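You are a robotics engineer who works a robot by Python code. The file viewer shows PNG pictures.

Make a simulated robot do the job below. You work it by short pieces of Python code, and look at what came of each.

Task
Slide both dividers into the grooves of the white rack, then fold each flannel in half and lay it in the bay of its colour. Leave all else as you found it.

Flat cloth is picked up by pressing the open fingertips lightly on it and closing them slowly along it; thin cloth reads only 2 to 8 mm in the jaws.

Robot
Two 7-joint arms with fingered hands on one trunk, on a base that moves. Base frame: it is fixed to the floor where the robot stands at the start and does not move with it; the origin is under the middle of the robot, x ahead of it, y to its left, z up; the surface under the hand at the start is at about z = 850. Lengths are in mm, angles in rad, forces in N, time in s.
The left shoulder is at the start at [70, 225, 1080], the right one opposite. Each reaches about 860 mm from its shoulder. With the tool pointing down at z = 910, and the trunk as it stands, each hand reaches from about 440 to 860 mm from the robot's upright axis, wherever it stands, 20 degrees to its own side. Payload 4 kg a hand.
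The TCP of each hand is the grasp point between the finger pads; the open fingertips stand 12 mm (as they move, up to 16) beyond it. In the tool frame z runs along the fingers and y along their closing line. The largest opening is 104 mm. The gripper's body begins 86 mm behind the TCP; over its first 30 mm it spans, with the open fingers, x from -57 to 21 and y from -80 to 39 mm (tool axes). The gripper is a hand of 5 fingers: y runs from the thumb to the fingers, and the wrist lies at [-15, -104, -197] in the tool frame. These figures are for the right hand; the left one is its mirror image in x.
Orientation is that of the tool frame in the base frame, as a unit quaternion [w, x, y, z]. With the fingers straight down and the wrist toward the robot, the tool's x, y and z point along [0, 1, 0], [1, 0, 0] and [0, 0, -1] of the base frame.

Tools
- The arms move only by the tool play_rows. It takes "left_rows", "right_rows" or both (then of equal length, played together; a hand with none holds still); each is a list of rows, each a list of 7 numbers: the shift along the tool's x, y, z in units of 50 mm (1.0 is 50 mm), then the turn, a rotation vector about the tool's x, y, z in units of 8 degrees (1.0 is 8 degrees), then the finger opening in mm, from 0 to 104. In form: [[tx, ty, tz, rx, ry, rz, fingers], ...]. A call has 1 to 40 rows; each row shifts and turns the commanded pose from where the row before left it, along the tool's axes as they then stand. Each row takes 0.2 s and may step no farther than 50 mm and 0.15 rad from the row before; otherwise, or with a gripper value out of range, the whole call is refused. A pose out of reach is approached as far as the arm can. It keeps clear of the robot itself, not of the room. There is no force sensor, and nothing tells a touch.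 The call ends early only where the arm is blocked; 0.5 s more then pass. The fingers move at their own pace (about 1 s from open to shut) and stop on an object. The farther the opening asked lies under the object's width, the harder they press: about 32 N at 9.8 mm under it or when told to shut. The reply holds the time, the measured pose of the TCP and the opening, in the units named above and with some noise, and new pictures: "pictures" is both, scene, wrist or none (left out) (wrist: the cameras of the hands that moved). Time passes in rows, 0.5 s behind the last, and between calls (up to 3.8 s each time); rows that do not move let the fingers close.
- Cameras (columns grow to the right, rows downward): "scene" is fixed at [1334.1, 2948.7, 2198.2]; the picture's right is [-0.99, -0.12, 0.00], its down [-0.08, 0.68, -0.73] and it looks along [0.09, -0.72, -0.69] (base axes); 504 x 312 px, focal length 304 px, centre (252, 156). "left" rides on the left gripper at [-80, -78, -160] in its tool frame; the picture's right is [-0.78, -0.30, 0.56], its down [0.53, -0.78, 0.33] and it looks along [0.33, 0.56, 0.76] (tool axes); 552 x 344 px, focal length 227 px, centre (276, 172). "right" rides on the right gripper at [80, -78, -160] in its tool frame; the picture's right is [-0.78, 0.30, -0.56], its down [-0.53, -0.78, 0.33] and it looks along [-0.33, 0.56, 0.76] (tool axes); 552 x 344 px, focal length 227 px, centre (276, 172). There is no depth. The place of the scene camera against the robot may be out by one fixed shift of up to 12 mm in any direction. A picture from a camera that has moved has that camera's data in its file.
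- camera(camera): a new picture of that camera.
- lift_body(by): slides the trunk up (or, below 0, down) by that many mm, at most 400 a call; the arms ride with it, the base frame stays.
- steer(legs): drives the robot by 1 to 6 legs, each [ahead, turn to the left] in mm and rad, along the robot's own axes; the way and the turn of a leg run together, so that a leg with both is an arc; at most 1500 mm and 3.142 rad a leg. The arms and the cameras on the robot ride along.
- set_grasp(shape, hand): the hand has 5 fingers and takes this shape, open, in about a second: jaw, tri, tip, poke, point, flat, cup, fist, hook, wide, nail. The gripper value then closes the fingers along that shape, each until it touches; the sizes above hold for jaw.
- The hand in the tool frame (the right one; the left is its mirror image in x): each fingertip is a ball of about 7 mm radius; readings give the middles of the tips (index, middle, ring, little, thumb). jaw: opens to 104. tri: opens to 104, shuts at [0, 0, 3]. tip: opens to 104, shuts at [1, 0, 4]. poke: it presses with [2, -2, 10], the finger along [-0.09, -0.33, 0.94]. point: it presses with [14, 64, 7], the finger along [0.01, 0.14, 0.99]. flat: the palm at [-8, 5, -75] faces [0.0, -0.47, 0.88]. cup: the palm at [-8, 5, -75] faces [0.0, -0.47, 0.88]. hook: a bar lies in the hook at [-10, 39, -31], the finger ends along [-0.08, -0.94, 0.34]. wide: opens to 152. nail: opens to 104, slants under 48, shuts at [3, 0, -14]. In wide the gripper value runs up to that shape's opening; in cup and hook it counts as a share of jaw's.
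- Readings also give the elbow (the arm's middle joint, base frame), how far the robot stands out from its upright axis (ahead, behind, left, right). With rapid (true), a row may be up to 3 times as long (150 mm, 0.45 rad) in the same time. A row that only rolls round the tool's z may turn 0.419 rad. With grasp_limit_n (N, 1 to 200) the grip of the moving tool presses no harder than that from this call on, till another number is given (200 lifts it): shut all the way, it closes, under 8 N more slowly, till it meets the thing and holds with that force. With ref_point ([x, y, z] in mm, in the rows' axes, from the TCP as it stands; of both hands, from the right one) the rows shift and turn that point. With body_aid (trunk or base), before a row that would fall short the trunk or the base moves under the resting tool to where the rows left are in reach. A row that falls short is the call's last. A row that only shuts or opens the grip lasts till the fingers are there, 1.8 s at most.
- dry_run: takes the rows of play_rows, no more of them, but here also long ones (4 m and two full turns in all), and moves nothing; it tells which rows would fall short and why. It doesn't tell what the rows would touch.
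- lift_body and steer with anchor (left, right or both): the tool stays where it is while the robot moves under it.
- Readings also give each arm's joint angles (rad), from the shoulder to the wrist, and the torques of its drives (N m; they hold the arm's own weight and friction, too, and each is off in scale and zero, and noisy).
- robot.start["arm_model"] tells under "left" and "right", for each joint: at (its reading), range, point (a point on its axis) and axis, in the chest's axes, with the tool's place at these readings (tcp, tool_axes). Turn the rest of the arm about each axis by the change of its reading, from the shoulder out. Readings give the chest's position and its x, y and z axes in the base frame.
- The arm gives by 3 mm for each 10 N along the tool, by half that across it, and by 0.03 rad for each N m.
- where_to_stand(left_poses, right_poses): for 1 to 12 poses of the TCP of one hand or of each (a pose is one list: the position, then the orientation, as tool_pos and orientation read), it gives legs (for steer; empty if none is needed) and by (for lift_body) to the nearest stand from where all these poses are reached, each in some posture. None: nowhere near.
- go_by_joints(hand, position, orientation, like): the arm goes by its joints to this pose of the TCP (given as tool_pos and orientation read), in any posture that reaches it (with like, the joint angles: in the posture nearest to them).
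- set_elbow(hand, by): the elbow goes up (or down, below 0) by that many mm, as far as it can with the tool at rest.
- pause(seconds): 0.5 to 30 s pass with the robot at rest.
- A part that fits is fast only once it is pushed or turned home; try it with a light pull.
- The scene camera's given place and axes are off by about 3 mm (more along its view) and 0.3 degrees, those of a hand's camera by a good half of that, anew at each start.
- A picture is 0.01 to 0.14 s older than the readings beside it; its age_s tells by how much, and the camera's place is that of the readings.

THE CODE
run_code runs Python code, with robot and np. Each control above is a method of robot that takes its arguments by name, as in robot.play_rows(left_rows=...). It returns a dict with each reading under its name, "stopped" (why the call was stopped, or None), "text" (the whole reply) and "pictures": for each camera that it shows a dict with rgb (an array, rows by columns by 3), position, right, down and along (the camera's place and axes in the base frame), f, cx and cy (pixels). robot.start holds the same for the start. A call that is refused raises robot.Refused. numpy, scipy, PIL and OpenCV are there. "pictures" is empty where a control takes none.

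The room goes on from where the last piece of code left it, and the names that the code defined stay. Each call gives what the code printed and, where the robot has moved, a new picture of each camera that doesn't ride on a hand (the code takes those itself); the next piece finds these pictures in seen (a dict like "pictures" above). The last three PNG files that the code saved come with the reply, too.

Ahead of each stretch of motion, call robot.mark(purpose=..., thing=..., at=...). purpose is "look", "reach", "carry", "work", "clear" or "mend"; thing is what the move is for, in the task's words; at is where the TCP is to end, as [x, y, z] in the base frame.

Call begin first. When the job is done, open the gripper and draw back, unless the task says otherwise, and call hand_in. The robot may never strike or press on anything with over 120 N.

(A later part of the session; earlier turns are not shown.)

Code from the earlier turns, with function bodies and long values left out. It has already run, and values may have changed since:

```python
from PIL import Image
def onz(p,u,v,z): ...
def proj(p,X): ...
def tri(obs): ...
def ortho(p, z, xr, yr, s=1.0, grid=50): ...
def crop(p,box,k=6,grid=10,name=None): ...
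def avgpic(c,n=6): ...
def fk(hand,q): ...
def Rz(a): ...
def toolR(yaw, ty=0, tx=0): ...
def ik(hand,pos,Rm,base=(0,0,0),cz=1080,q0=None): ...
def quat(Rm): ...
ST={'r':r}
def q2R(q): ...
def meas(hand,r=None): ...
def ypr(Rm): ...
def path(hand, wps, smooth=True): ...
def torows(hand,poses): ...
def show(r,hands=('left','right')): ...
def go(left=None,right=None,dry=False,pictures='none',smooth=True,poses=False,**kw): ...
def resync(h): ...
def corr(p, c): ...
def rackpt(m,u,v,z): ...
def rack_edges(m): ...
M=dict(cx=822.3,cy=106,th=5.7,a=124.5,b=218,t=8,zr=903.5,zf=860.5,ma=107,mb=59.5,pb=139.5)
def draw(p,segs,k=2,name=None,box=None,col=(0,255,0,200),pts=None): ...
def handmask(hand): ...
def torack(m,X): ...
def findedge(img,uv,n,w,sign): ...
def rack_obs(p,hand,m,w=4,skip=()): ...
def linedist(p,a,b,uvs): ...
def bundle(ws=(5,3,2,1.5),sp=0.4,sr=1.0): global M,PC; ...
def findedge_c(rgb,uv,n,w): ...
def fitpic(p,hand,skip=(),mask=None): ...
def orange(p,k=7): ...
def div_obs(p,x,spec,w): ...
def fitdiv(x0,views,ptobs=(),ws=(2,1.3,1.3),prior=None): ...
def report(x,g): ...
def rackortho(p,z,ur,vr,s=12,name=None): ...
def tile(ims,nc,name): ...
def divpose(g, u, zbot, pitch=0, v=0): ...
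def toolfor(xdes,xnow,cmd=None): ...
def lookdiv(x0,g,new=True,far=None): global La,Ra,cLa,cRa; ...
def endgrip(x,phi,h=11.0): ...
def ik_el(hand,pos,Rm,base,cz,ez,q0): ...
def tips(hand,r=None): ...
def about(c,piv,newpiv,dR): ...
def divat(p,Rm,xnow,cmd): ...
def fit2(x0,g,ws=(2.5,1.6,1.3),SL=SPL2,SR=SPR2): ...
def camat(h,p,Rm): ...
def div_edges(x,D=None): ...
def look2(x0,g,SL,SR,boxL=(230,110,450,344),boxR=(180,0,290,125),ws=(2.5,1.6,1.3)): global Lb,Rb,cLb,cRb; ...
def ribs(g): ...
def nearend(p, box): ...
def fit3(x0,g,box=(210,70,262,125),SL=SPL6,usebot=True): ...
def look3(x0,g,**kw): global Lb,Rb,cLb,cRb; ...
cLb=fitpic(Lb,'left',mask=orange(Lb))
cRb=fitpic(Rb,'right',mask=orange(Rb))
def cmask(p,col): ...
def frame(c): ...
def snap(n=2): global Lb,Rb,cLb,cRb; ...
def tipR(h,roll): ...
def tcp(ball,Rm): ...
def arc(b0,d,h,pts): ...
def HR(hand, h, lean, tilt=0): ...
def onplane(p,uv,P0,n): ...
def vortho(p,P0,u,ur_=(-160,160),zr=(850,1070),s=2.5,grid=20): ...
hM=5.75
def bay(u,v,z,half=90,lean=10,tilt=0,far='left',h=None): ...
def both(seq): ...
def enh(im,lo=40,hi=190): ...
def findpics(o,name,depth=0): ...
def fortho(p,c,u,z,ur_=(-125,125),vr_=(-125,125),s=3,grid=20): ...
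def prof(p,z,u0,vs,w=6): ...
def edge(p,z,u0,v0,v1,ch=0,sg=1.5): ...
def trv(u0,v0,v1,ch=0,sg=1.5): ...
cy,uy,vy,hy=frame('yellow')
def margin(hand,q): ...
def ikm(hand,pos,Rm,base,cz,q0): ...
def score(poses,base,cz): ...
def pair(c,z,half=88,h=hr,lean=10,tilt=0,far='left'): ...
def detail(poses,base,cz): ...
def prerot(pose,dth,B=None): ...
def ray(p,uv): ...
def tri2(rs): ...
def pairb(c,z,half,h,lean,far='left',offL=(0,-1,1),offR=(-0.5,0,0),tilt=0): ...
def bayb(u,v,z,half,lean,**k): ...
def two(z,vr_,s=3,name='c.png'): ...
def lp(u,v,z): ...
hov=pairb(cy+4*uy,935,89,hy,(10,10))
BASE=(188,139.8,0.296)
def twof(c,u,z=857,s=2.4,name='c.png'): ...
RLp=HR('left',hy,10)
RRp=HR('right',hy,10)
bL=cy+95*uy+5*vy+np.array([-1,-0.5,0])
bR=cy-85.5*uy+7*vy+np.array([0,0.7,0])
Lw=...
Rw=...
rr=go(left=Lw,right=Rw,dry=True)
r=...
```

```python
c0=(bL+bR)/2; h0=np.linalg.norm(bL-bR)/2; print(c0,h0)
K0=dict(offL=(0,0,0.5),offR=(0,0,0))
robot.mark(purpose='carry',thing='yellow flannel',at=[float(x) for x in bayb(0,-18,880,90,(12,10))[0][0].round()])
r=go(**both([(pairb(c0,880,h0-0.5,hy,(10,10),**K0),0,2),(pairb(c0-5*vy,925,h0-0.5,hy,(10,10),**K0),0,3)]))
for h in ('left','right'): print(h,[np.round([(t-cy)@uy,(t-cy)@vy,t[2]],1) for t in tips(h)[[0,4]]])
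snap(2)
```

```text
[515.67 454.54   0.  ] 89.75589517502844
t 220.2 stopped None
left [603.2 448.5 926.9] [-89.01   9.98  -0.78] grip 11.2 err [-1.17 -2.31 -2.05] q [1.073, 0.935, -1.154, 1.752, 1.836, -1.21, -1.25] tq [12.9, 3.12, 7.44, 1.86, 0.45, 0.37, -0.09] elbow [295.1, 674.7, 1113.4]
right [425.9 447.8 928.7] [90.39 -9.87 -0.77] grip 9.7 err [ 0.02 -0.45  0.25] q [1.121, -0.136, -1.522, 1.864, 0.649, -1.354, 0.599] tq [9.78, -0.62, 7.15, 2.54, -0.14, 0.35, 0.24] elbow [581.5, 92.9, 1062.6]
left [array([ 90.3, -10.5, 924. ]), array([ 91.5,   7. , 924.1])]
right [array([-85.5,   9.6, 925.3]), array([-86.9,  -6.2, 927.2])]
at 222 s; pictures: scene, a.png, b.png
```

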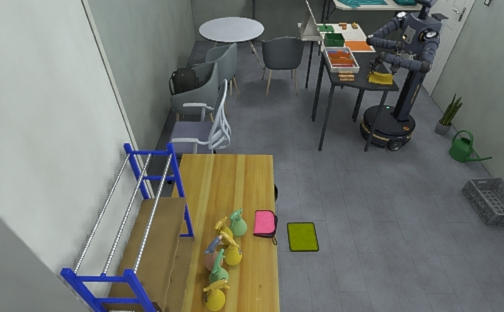

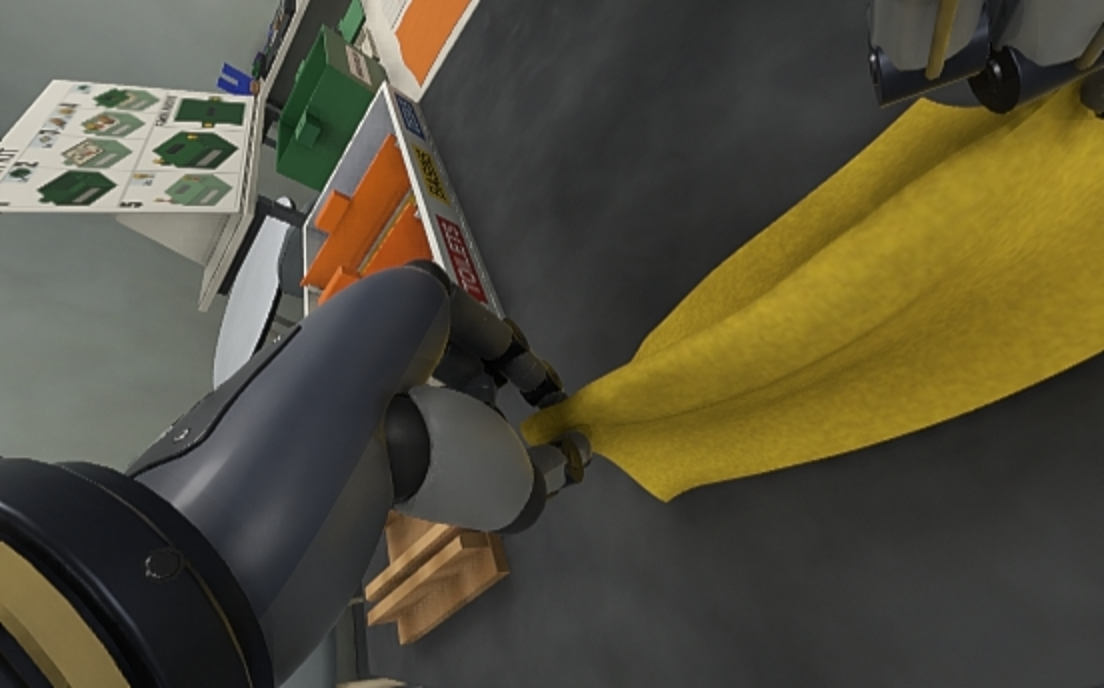

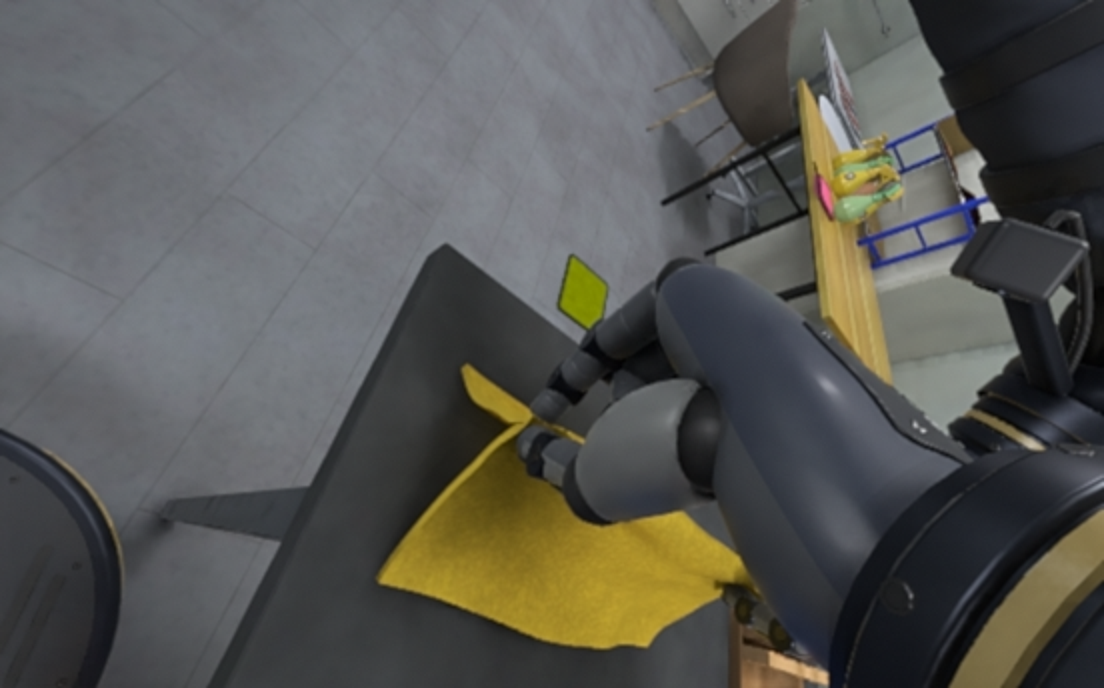

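```python
DT=-0.44
fin=bayb(2,46,1052,90,(12,10),**K0)
pre=(prerot(fin[0],-DT,BASE[:2]),prerot(fin[1],-DT,BASE[:2]))
print(pre[0][0],pre[1][0])
seq=[(pairb(c0-12*vy+12*uy,995,h0,hy+2,(10,10),**K0),0,4),(pre,0,12)]
rr=go(**both(seq),dry=True)
detail([fin,bayb(2,46,962,90,(12,10),**K0),bayb(2,-18,880,90,(12,10),**K0)],(188,139.8,0.296+DT),1203)
if 'every row' in rr['text']:
    r=go(**both(seq))
    snap(2)
    s=avgpic('scene',2); crop(s,(315,15,415,105),k=8,grid=0,name='c.png')
```

```text
[ 831.2   467.18 1055.92] [ 676.99  374.56 1055.45]
every row is in reach
left fingertips at the last pose, as now bent (base frame): [[835.0, 457.0, 1051.0], [827.0, 466.0, 1114.0], [839.0, 476.0, 1124.0], [847.0, 483.0, 1131.0], [827.0, 472.0, 1052.0]]
right fingertips at the last pose, as now bent (base frame): [[673.0, 381.0, 1052.0], [678.0, 369.0, 1114.0], [692.0, 375.0, 1124.0], [702.0, 381.0, 1130.0], [681.0, 367.0, 1054.0]]
    l e0 m0.73 j5 el[ 612.  418. 1174.] r e0 m0.61 j1 el[ 535. -189. 1144.]
    l e0 m0.82 j1 el[ 606.  426. 1145.] r e0 m0.66 j1 el[ 525. -202. 1118.]
    l e0 m0.59 j1 el[ 608.  350. 1114.] r e0 m0.75 j1 el[ 490. -227. 1059.]
t 231.7 stopped None
left [ 832.2  465.3 1053.6] [-58.88  12.29  -0.8 ] grip 10.9 err [ 1.   -1.88 -2.32] q [1.473, 0.408, -1.159, 0.927, 1.655, -1.236, -0.953] tq [20.03, 0.42, 6.34, 2.46, 0.24, 0.61, -0.02] elbow [451.7, 575.8, 1178.6]
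right [ 679.1  374.5 1054.9] [120.53  -9.9   -0.99] grip 9.7 err [ 2.11 -0.06 -0.55] q [1.457, 0.244, -1.251, 1.389, 1.721, -1.229, -0.777] tq [15.14, 1.62, 6.98, 0.62, 0.63, 0.41, 0.27] elbow [647.7, -20.9, 1174.9]
at 236 s; pictures: scene, a.png, b.png, c.png
```

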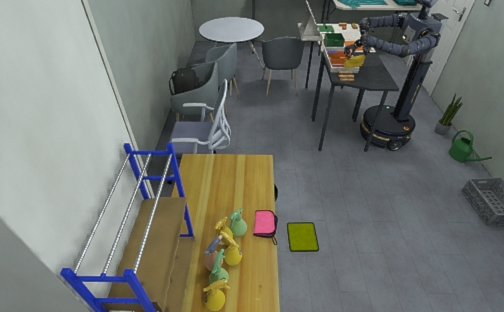

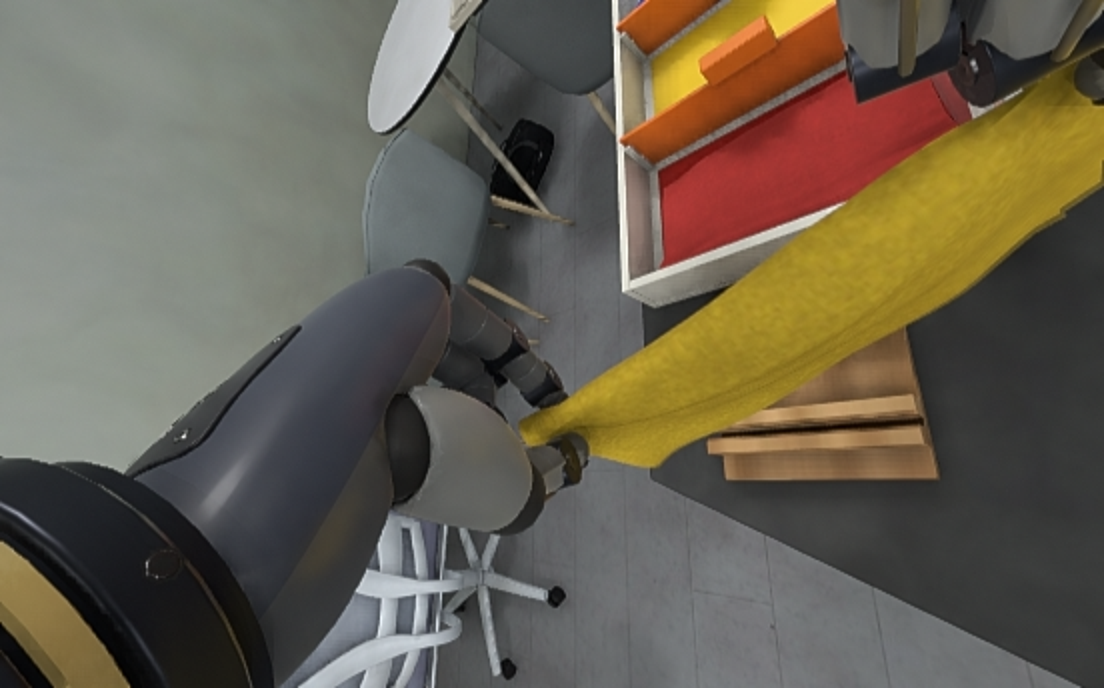

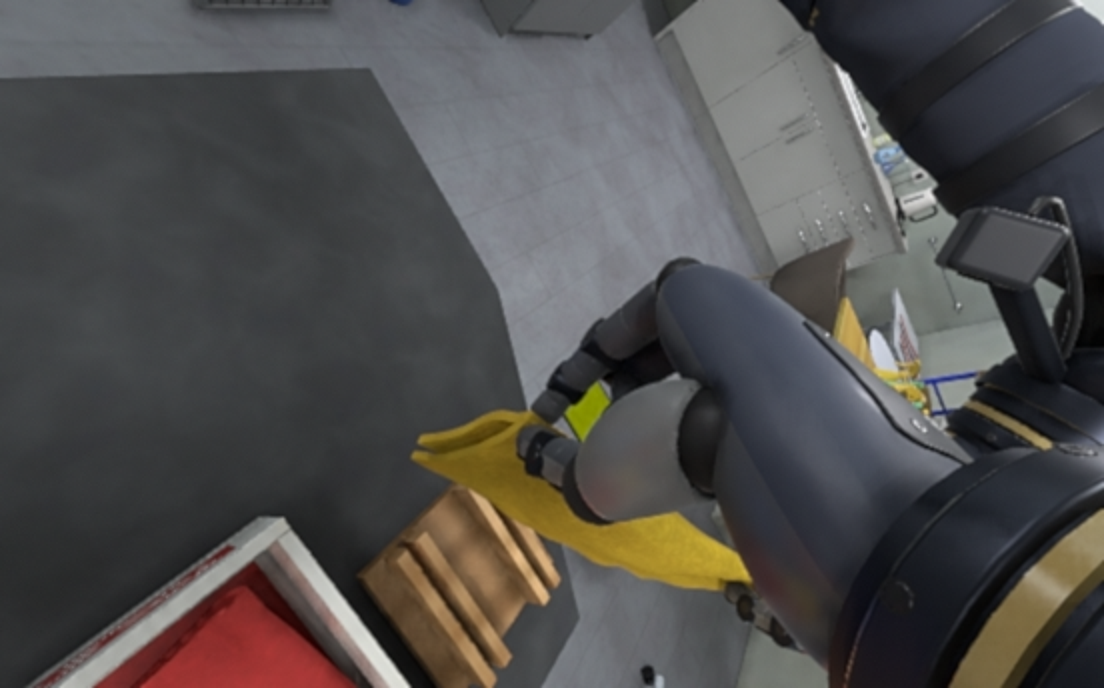

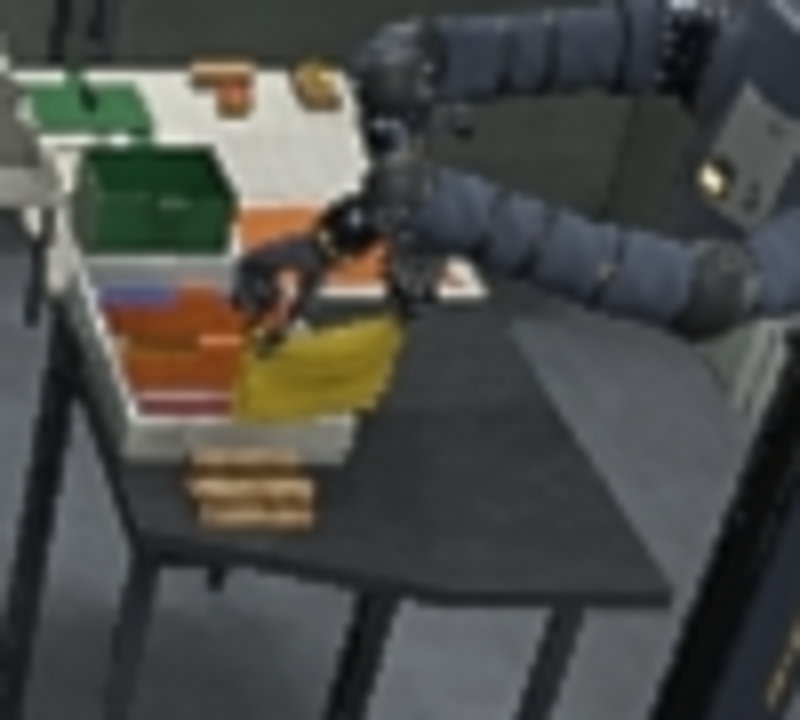

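```python
r=robot.steer(legs=[[0,DT]]); ST['r']=r; resync('left'); resync('right'); print(r['text'])
print([torack(M,t).round(1) for t in tips('left')[[0,4]]],[torack(M,t).round(1) for t in tips('right')[[0,4]]])
snap(3)
two(902,(-130,130),s=2)
```

```text
clock: 241.7
left_tool_pos: [908.8, 157.1, 1053.7]
left_orientation: [0.002, 0.993, 0.048, 0.106]
left_grip_width: 11.0
left_shape: tip
left_fingertips: [[-1.8, 9.0, 2.5], [7.3, -2.1, -59.3], [24.7, -4.2, -66.5], [37.2, -6.0, -70.7], [0.7, -7.3, 0.9]]
left_joint angles: [1.471, 0.41, -1.159, 0.932, 1.653, -1.236, -0.951]
left_joint torques: [19.39, -0.02, 6.47, 2.36, 0.35, 0.64, -0.07]
left_elbow: [613.4, 416.4, 1182.0]
right_tool_pos: [732.9, 140.4, 1054.0]
right_orientation: [0.086, -0.045, 0.995, 0.012]
right_grip_width: 9.6
right_shape: tip
right_fingertips: [[0.5, 8.9, 3.5], [-8.4, -3.0, -57.3], [-25.1, -5.0, -66.6], [-37.1, -4.8, -70.3], [1.5, -6.8, 1.2]]
right_joint angles: [1.456, 0.246, -1.251, 1.391, 1.719, -1.229, -0.777]
right_joint torques: [15.69, 2.1, 6.7, 0.34, 0.62, 0.38, 0.28]
right_elbow: [534.9, -203.9, 1172.4]
trunk travel left (down, up): [-698.0, 242.0]
robot x, y, heading: [185.7, 139.4, -0.151]
stands out: [757.0, 270.0, 418.0, 360.0]
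chest position: [188.3, 141.1, 1204.2]
chest axes: [[0.989, -0.148, -0.0002], [0.148, 0.989, -0.0011], [0.0003, 0.001, 1.0]]
[array([  88.9,   32.2, 1051. ]), array([  91.1,   48.5, 1052.9])] [array([ -86.3,   51.2, 1050.6]), array([ -87.8,   35.4, 1052.4])]
at 245 s; pictures: scene, a.png, b.png, c.png
```

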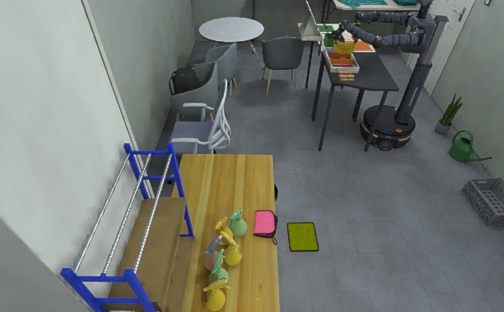

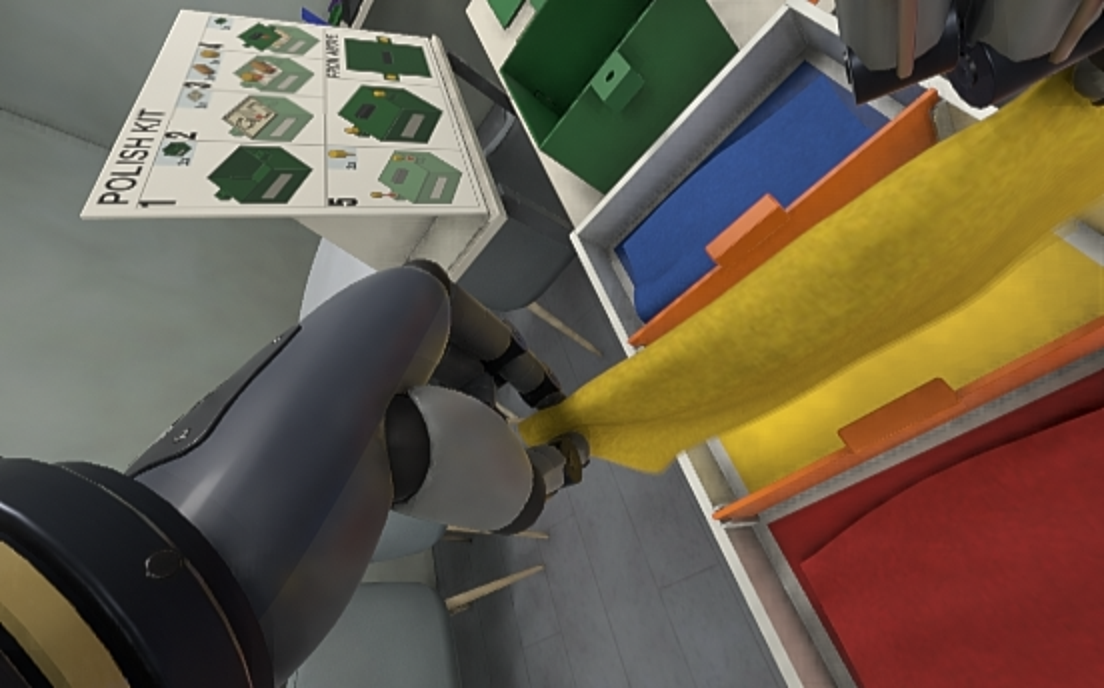

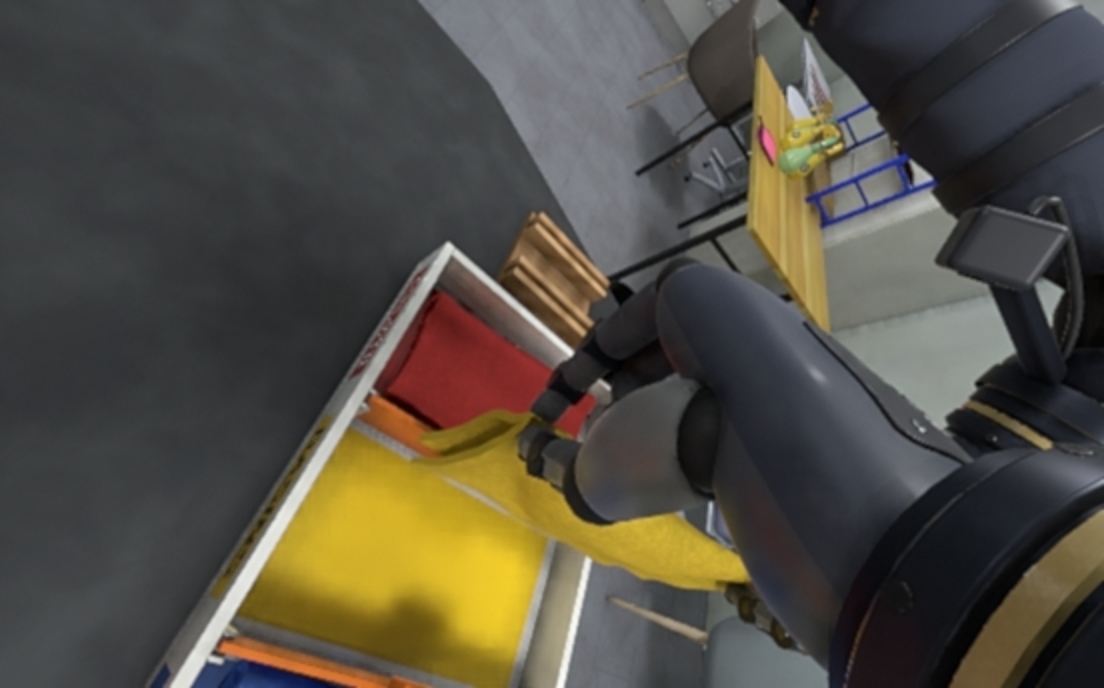

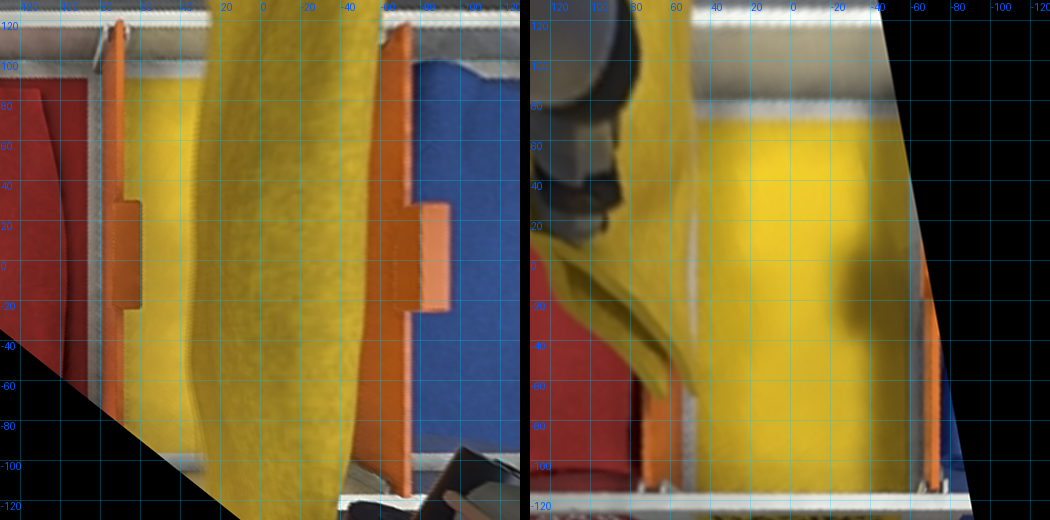

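```python
BASE=(187.5,140.5,-0.149)
K=dict(offL=(0,0,0.5),offR=(0,0,0))
LN=(12,10)
lay=[(bayb(0,44,1005,89,LN,**K),0,3),(bayb(-1,47,966,89,LN,**K),0,2),(bayb(-1,22,939,89,LN,**K),0,3),(bayb(-1,-4,909,89,LN,**K),0,3),(bayb(-1,-20,881,89,LN,**K),0,3)]
rr=go(**both(lay),dry=True)
if 'every row' in rr['text']:
    r=go(**both(lay))
    print([torack(M,t).round(1) for t in tips('left')[[0,4]]],[torack(M,t).round(1) for t in tips('right')[[0,4]]])
    snap(3); two(866,(-82,83))
```

```text
every row is in reach
left fingertips at the last pose, as now bent (base frame): [[912.0, 86.0, 882.0], [907.0, 98.0, 945.0], [922.0, 101.0, 955.0], [933.0, 105.0, 961.0], [911.0, 103.0, 884.0]]
right fingertips at the last pose, as now bent (base frame): [[733.0, 88.0, 883.0], [733.0, 75.0, 944.0], [748.0, 74.0, 955.0], [759.0, 75.0, 961.0], [735.0, 72.0, 884.0]]
t 252.2 stopped None
left [911.   95.7 884.9] [-84.14  12.26  -0.86] grip 11.0 err [-1.01 -0.27 -0.02] q [1.244, 0.206, -1.189, 0.691, 1.592, -0.979, -1.112] tq [20.51, 0.13, 5.05, 3.43, 0.24, 0.51, -0.01] elbow [605.6, 356.9, 1105.3]
right [736.2  78.7 884.2] [ 95.56 -10.04  -0.89] grip 9.6 err [ 1.16  0.65 -0.25] q [1.164, 0.375, -1.318, 1.368, 1.639, -1.059, -1.054] tq [14.28, 1.99, 7.42, 2.58, 0.86, 0.28, 0.28] elbow [494.6, -237.5, 1082.5]
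[array([ 85. , -29.2, 882.2]), array([ 87.1, -12.8, 884.1])] [array([-89.3, -10.6, 880.8]), array([-90.7, -26.3, 882.7])]
at 255 s; pictures: scene, a.png, b.png, c.png
```

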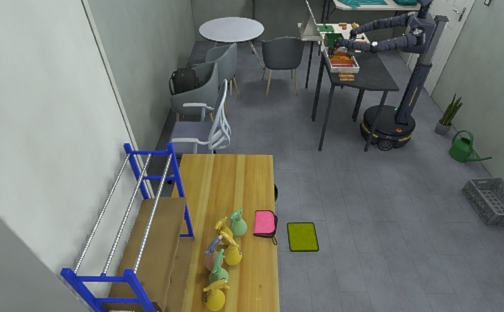

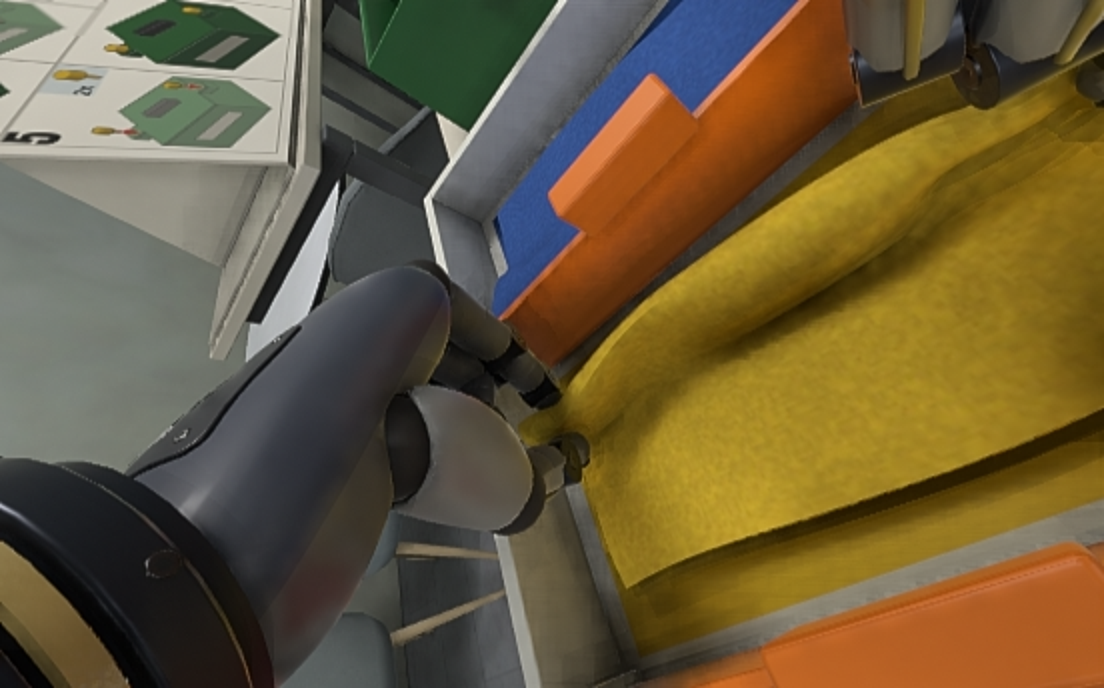

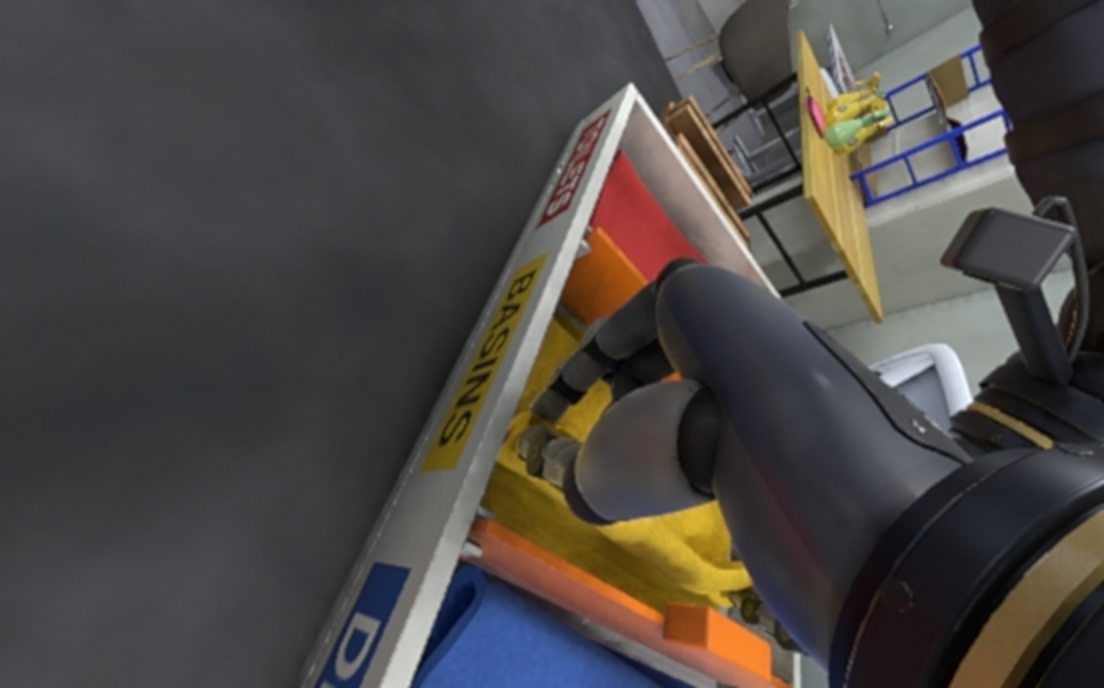

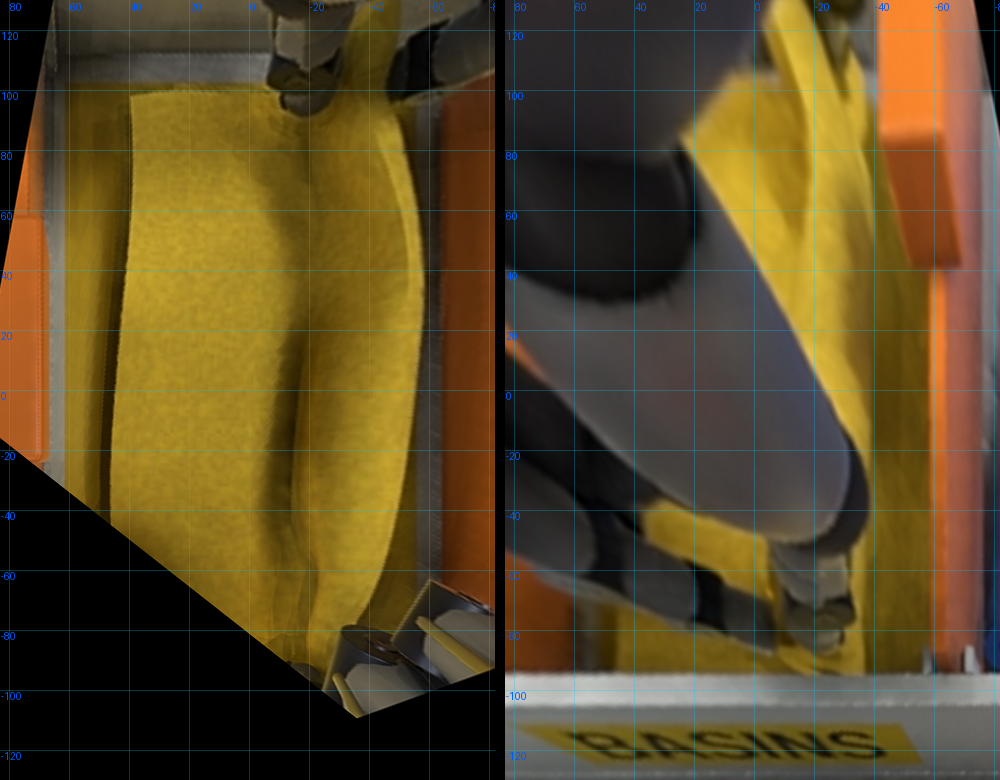

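```python
robot.mark(purpose='clear',thing='yellow flannel',at=[float(x) for x in bayb(-1,-28,965,89,LN,**K)[0][0].round()])
r=go(**both([(bayb(-1,-26,880,89.5,LN,**K),0,2),(bayb(-1,-27,880,89.5,LN,**K),14,1),(bayb(-1,-29,881,89.5,LN,**K),27,2),(bayb(-1,-30,908,89.5,LN,**K),29,3),(bayb(-1,-28,965,89.5,LN,**K),40,3)]))
snap(4); two(866,(-82,83))
```

```text
t 258.1 stopped None
left [913.4  86.2 969.4] [-84.14  12.26  -0.86] grip 40.2 err [ 0.09 -1.86  0.48] q [1.37, 0.229, -1.199, 0.768, 1.599, -1.079, -0.991] tq [20.53, 0.25, 5.49, 2.75, 0.22, 0.51, -0.04] elbow [616.2, 360.2, 1145.1]
right [733.5  71.6 969.6] [ 95.55 -10.04  -1.01] grip 38.0 err [-1.84  1.56  1.15] q [1.29, 0.412, -1.267, 1.449, 1.7, -1.168, -0.955] tq [14.55, 3.0, 6.92, 2.31, 0.69, 0.46, 0.26] elbow [503.8, -249.3, 1122.9]
at 258 s; pictures: scene, a.png, b.png, c.png
```

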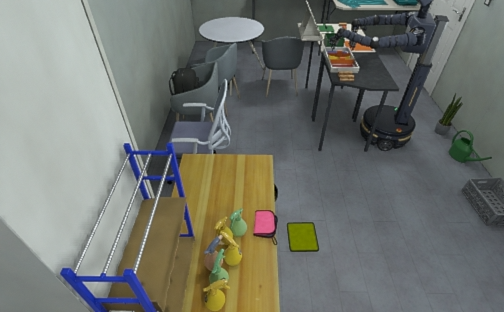

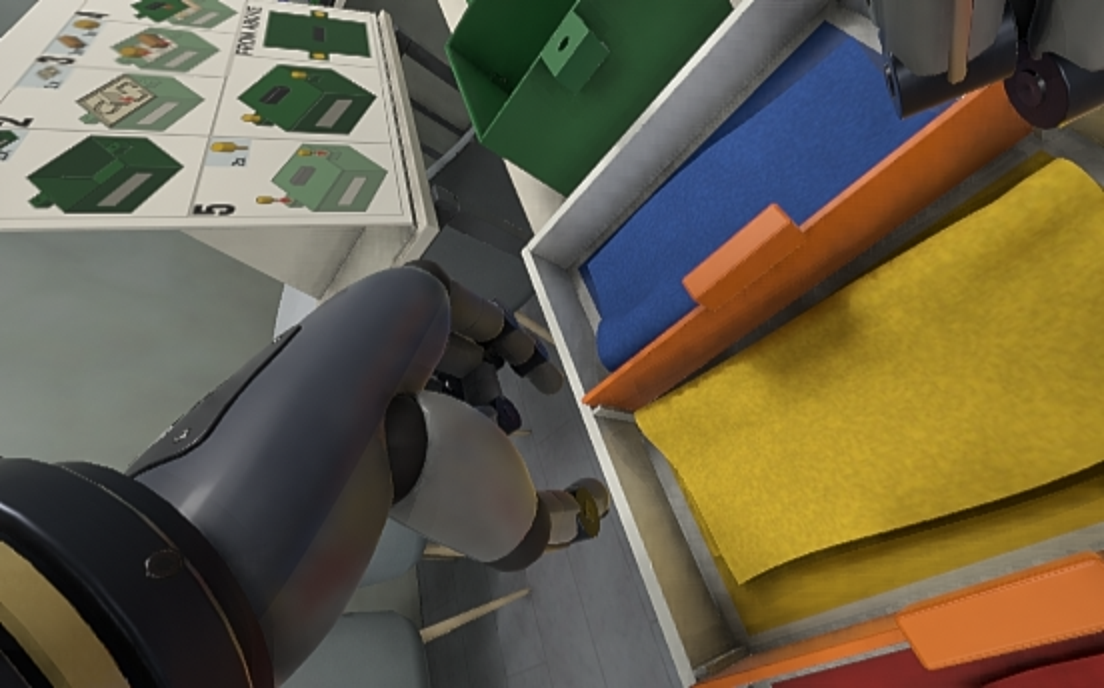

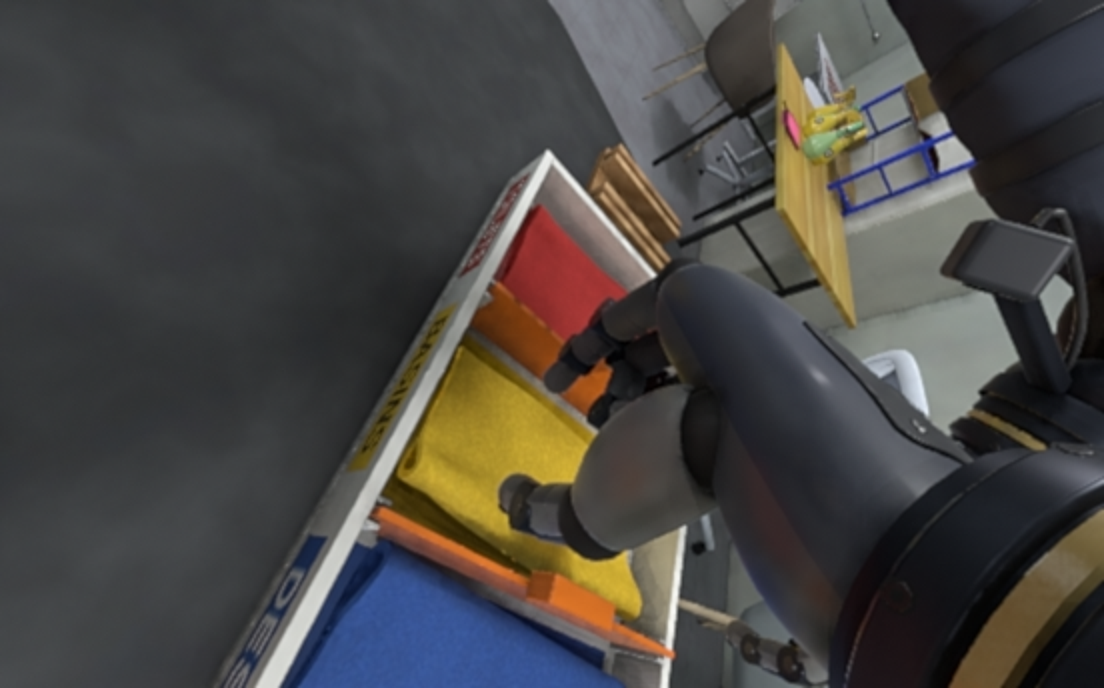

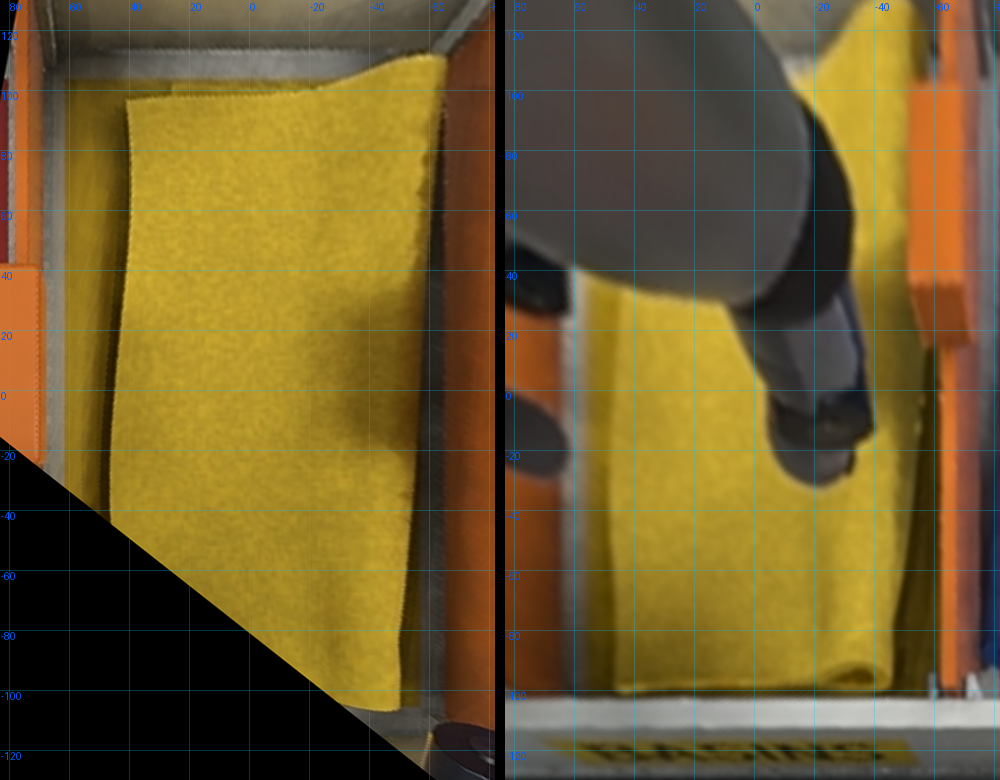

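```python
def segs_of(E): return list(E.values()) if isinstance(E,dict) else list(E)
S=segs_of(rack_edges(M))
for g in (-1,1): S+=segs_of(div_edges(divpose(g,0,859.5)))
draw(cLb,S,k=4,name='a.png',box=(250,0,552,344)); draw(cRb,S,k=4,name='b.png',box=(90,60,360,344))
s=avgpic('scene',6); crop(s,(300,15,410,100),k=8,grid=0,name='c.png')
```

```text
at 258 s; pictures: a.png, b.png, c.png
```

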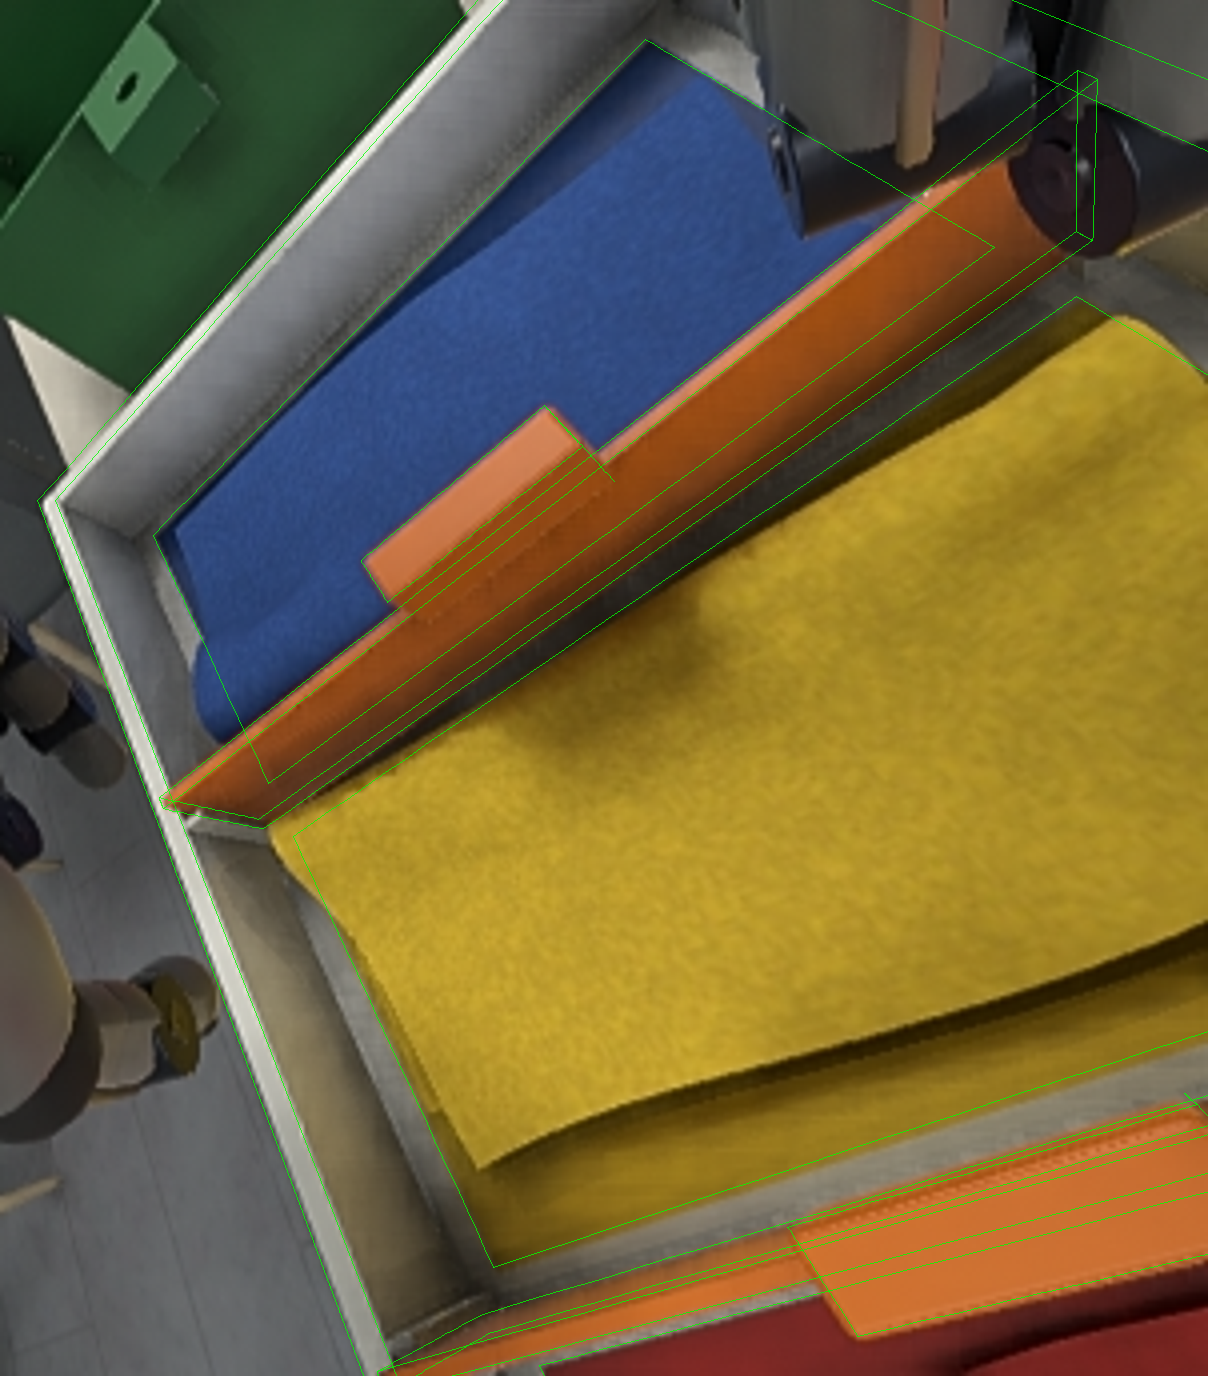

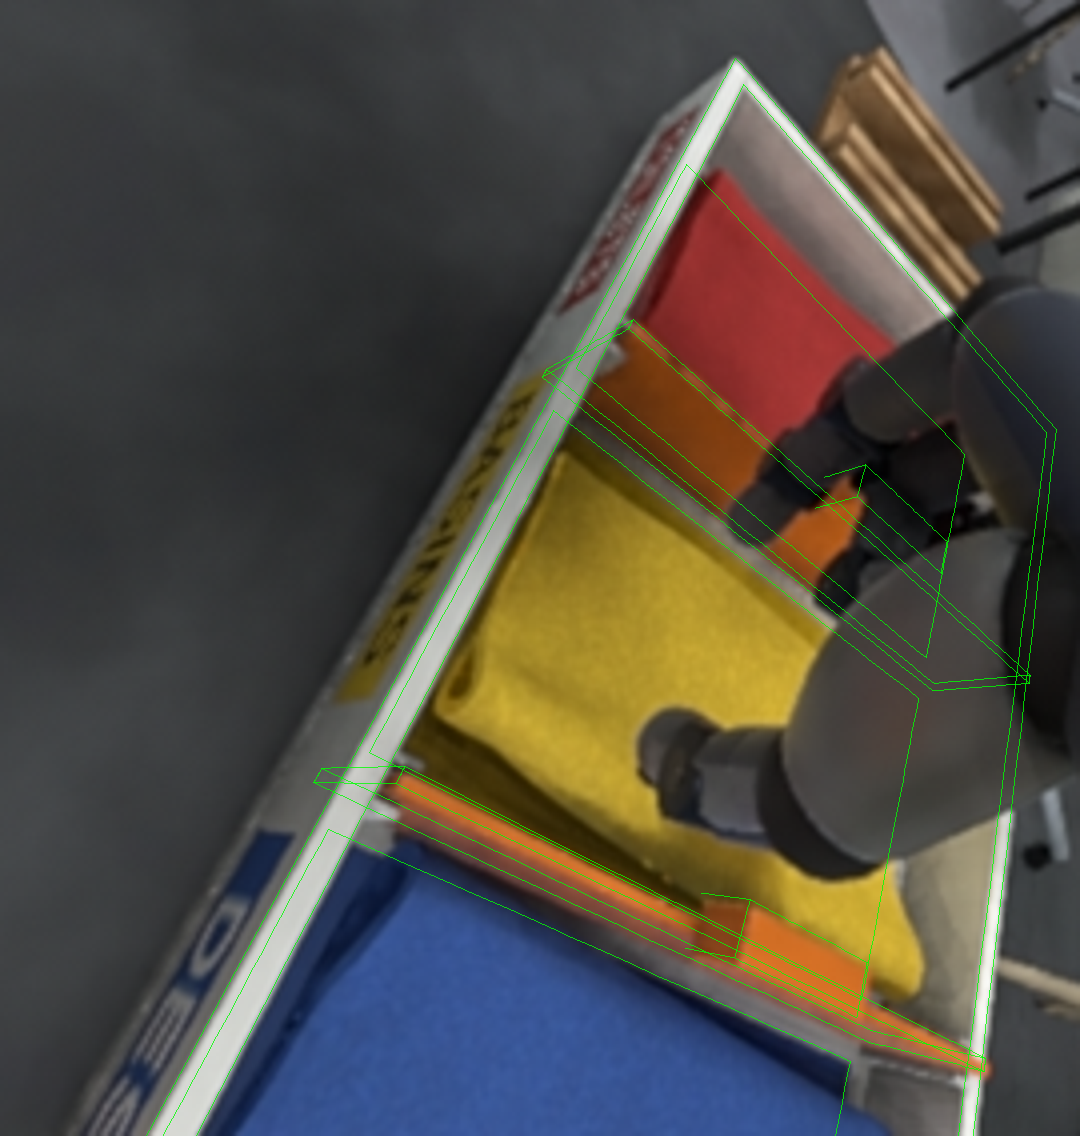

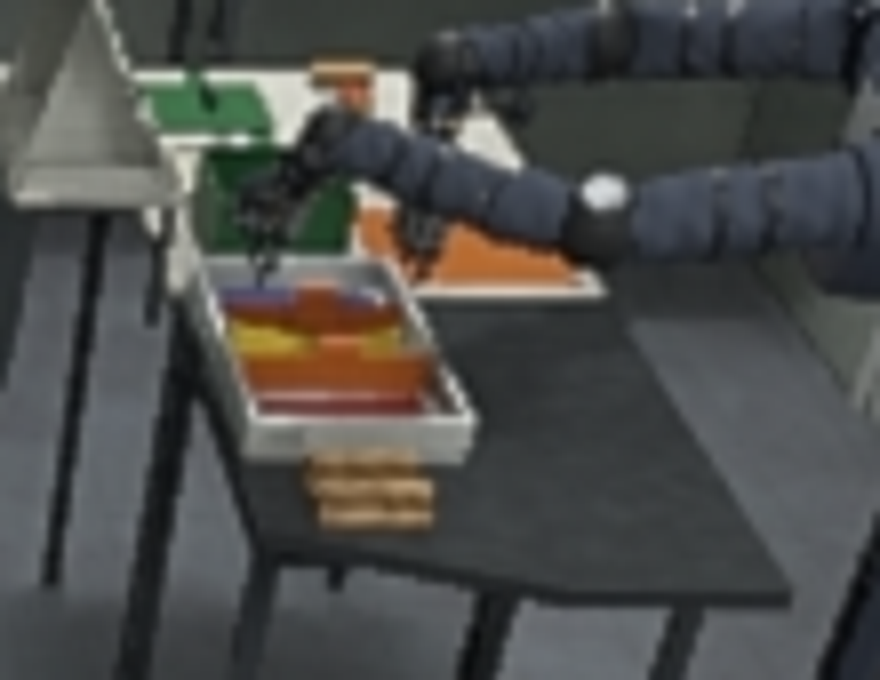

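```python
RLe=HR('left',hM,15); RRe=HR('right',hM,15)
Lw=[(np.array([680,245,1040.]),RLe,104,9)]; Rw=[(np.array([570,-60,1035.]),RRe,104,9)]
rr=go(left=Lw,right=Rw,dry=True)
if 'every row' in rr['text']:
    robot.mark(purpose='clear',thing='white rack',at=[680,245,1040])
    r=go(left=Lw,right=Rw)
    snap(4)
    s=avgpic('scene',6); crop(s,(300,15,410,100),k=8,grid=0,name='c.png')
```

```text
every row is in reach
left fingertips at the last pose, as now bent (base frame): [[683.0, 217.0, 1037.0], [676.0, 248.0, 1088.0], [689.0, 253.0, 1100.0], [697.0, 256.0, 1110.0], [678.0, 272.0, 1037.0]]
right fingertips at the last pose, as now bent (base frame): [[568.0, -32.0, 1032.0], [567.0, -64.0, 1083.0], [580.0, -66.0, 1095.0], [589.0, -66.0, 1105.0], [573.0, -87.0, 1032.0]]
t 261.0 stopped None
left [ 680.3  245.2 1041.1] [-83.79  15.16  -0.6 ] grip 96.7 err [0.3 0.2 1.1] q [1.304, 1.121, -1.143, 2.14, 1.569, -1.089, -0.41] tq [11.46, 1.56, 7.27, -0.01, -0.12, 0.71, -0.05] elbow [487.2, 612.0, 1166.8]
right [ 569.5  -58.7 1038.4] [ 95.45 -15.11  -0.78] grip 102.5 err [-0.5  1.3  3.4] q [1.26, 1.084, -1.103, 2.192, 1.852, -1.164, -0.855] tq [8.65, 4.7, 6.4, -0.94, 0.72, 0.4, 0.22] elbow [345.4, -396.3, 1158.3]
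at 268 s; pictures: scene, a.png, b.png, c.png
```

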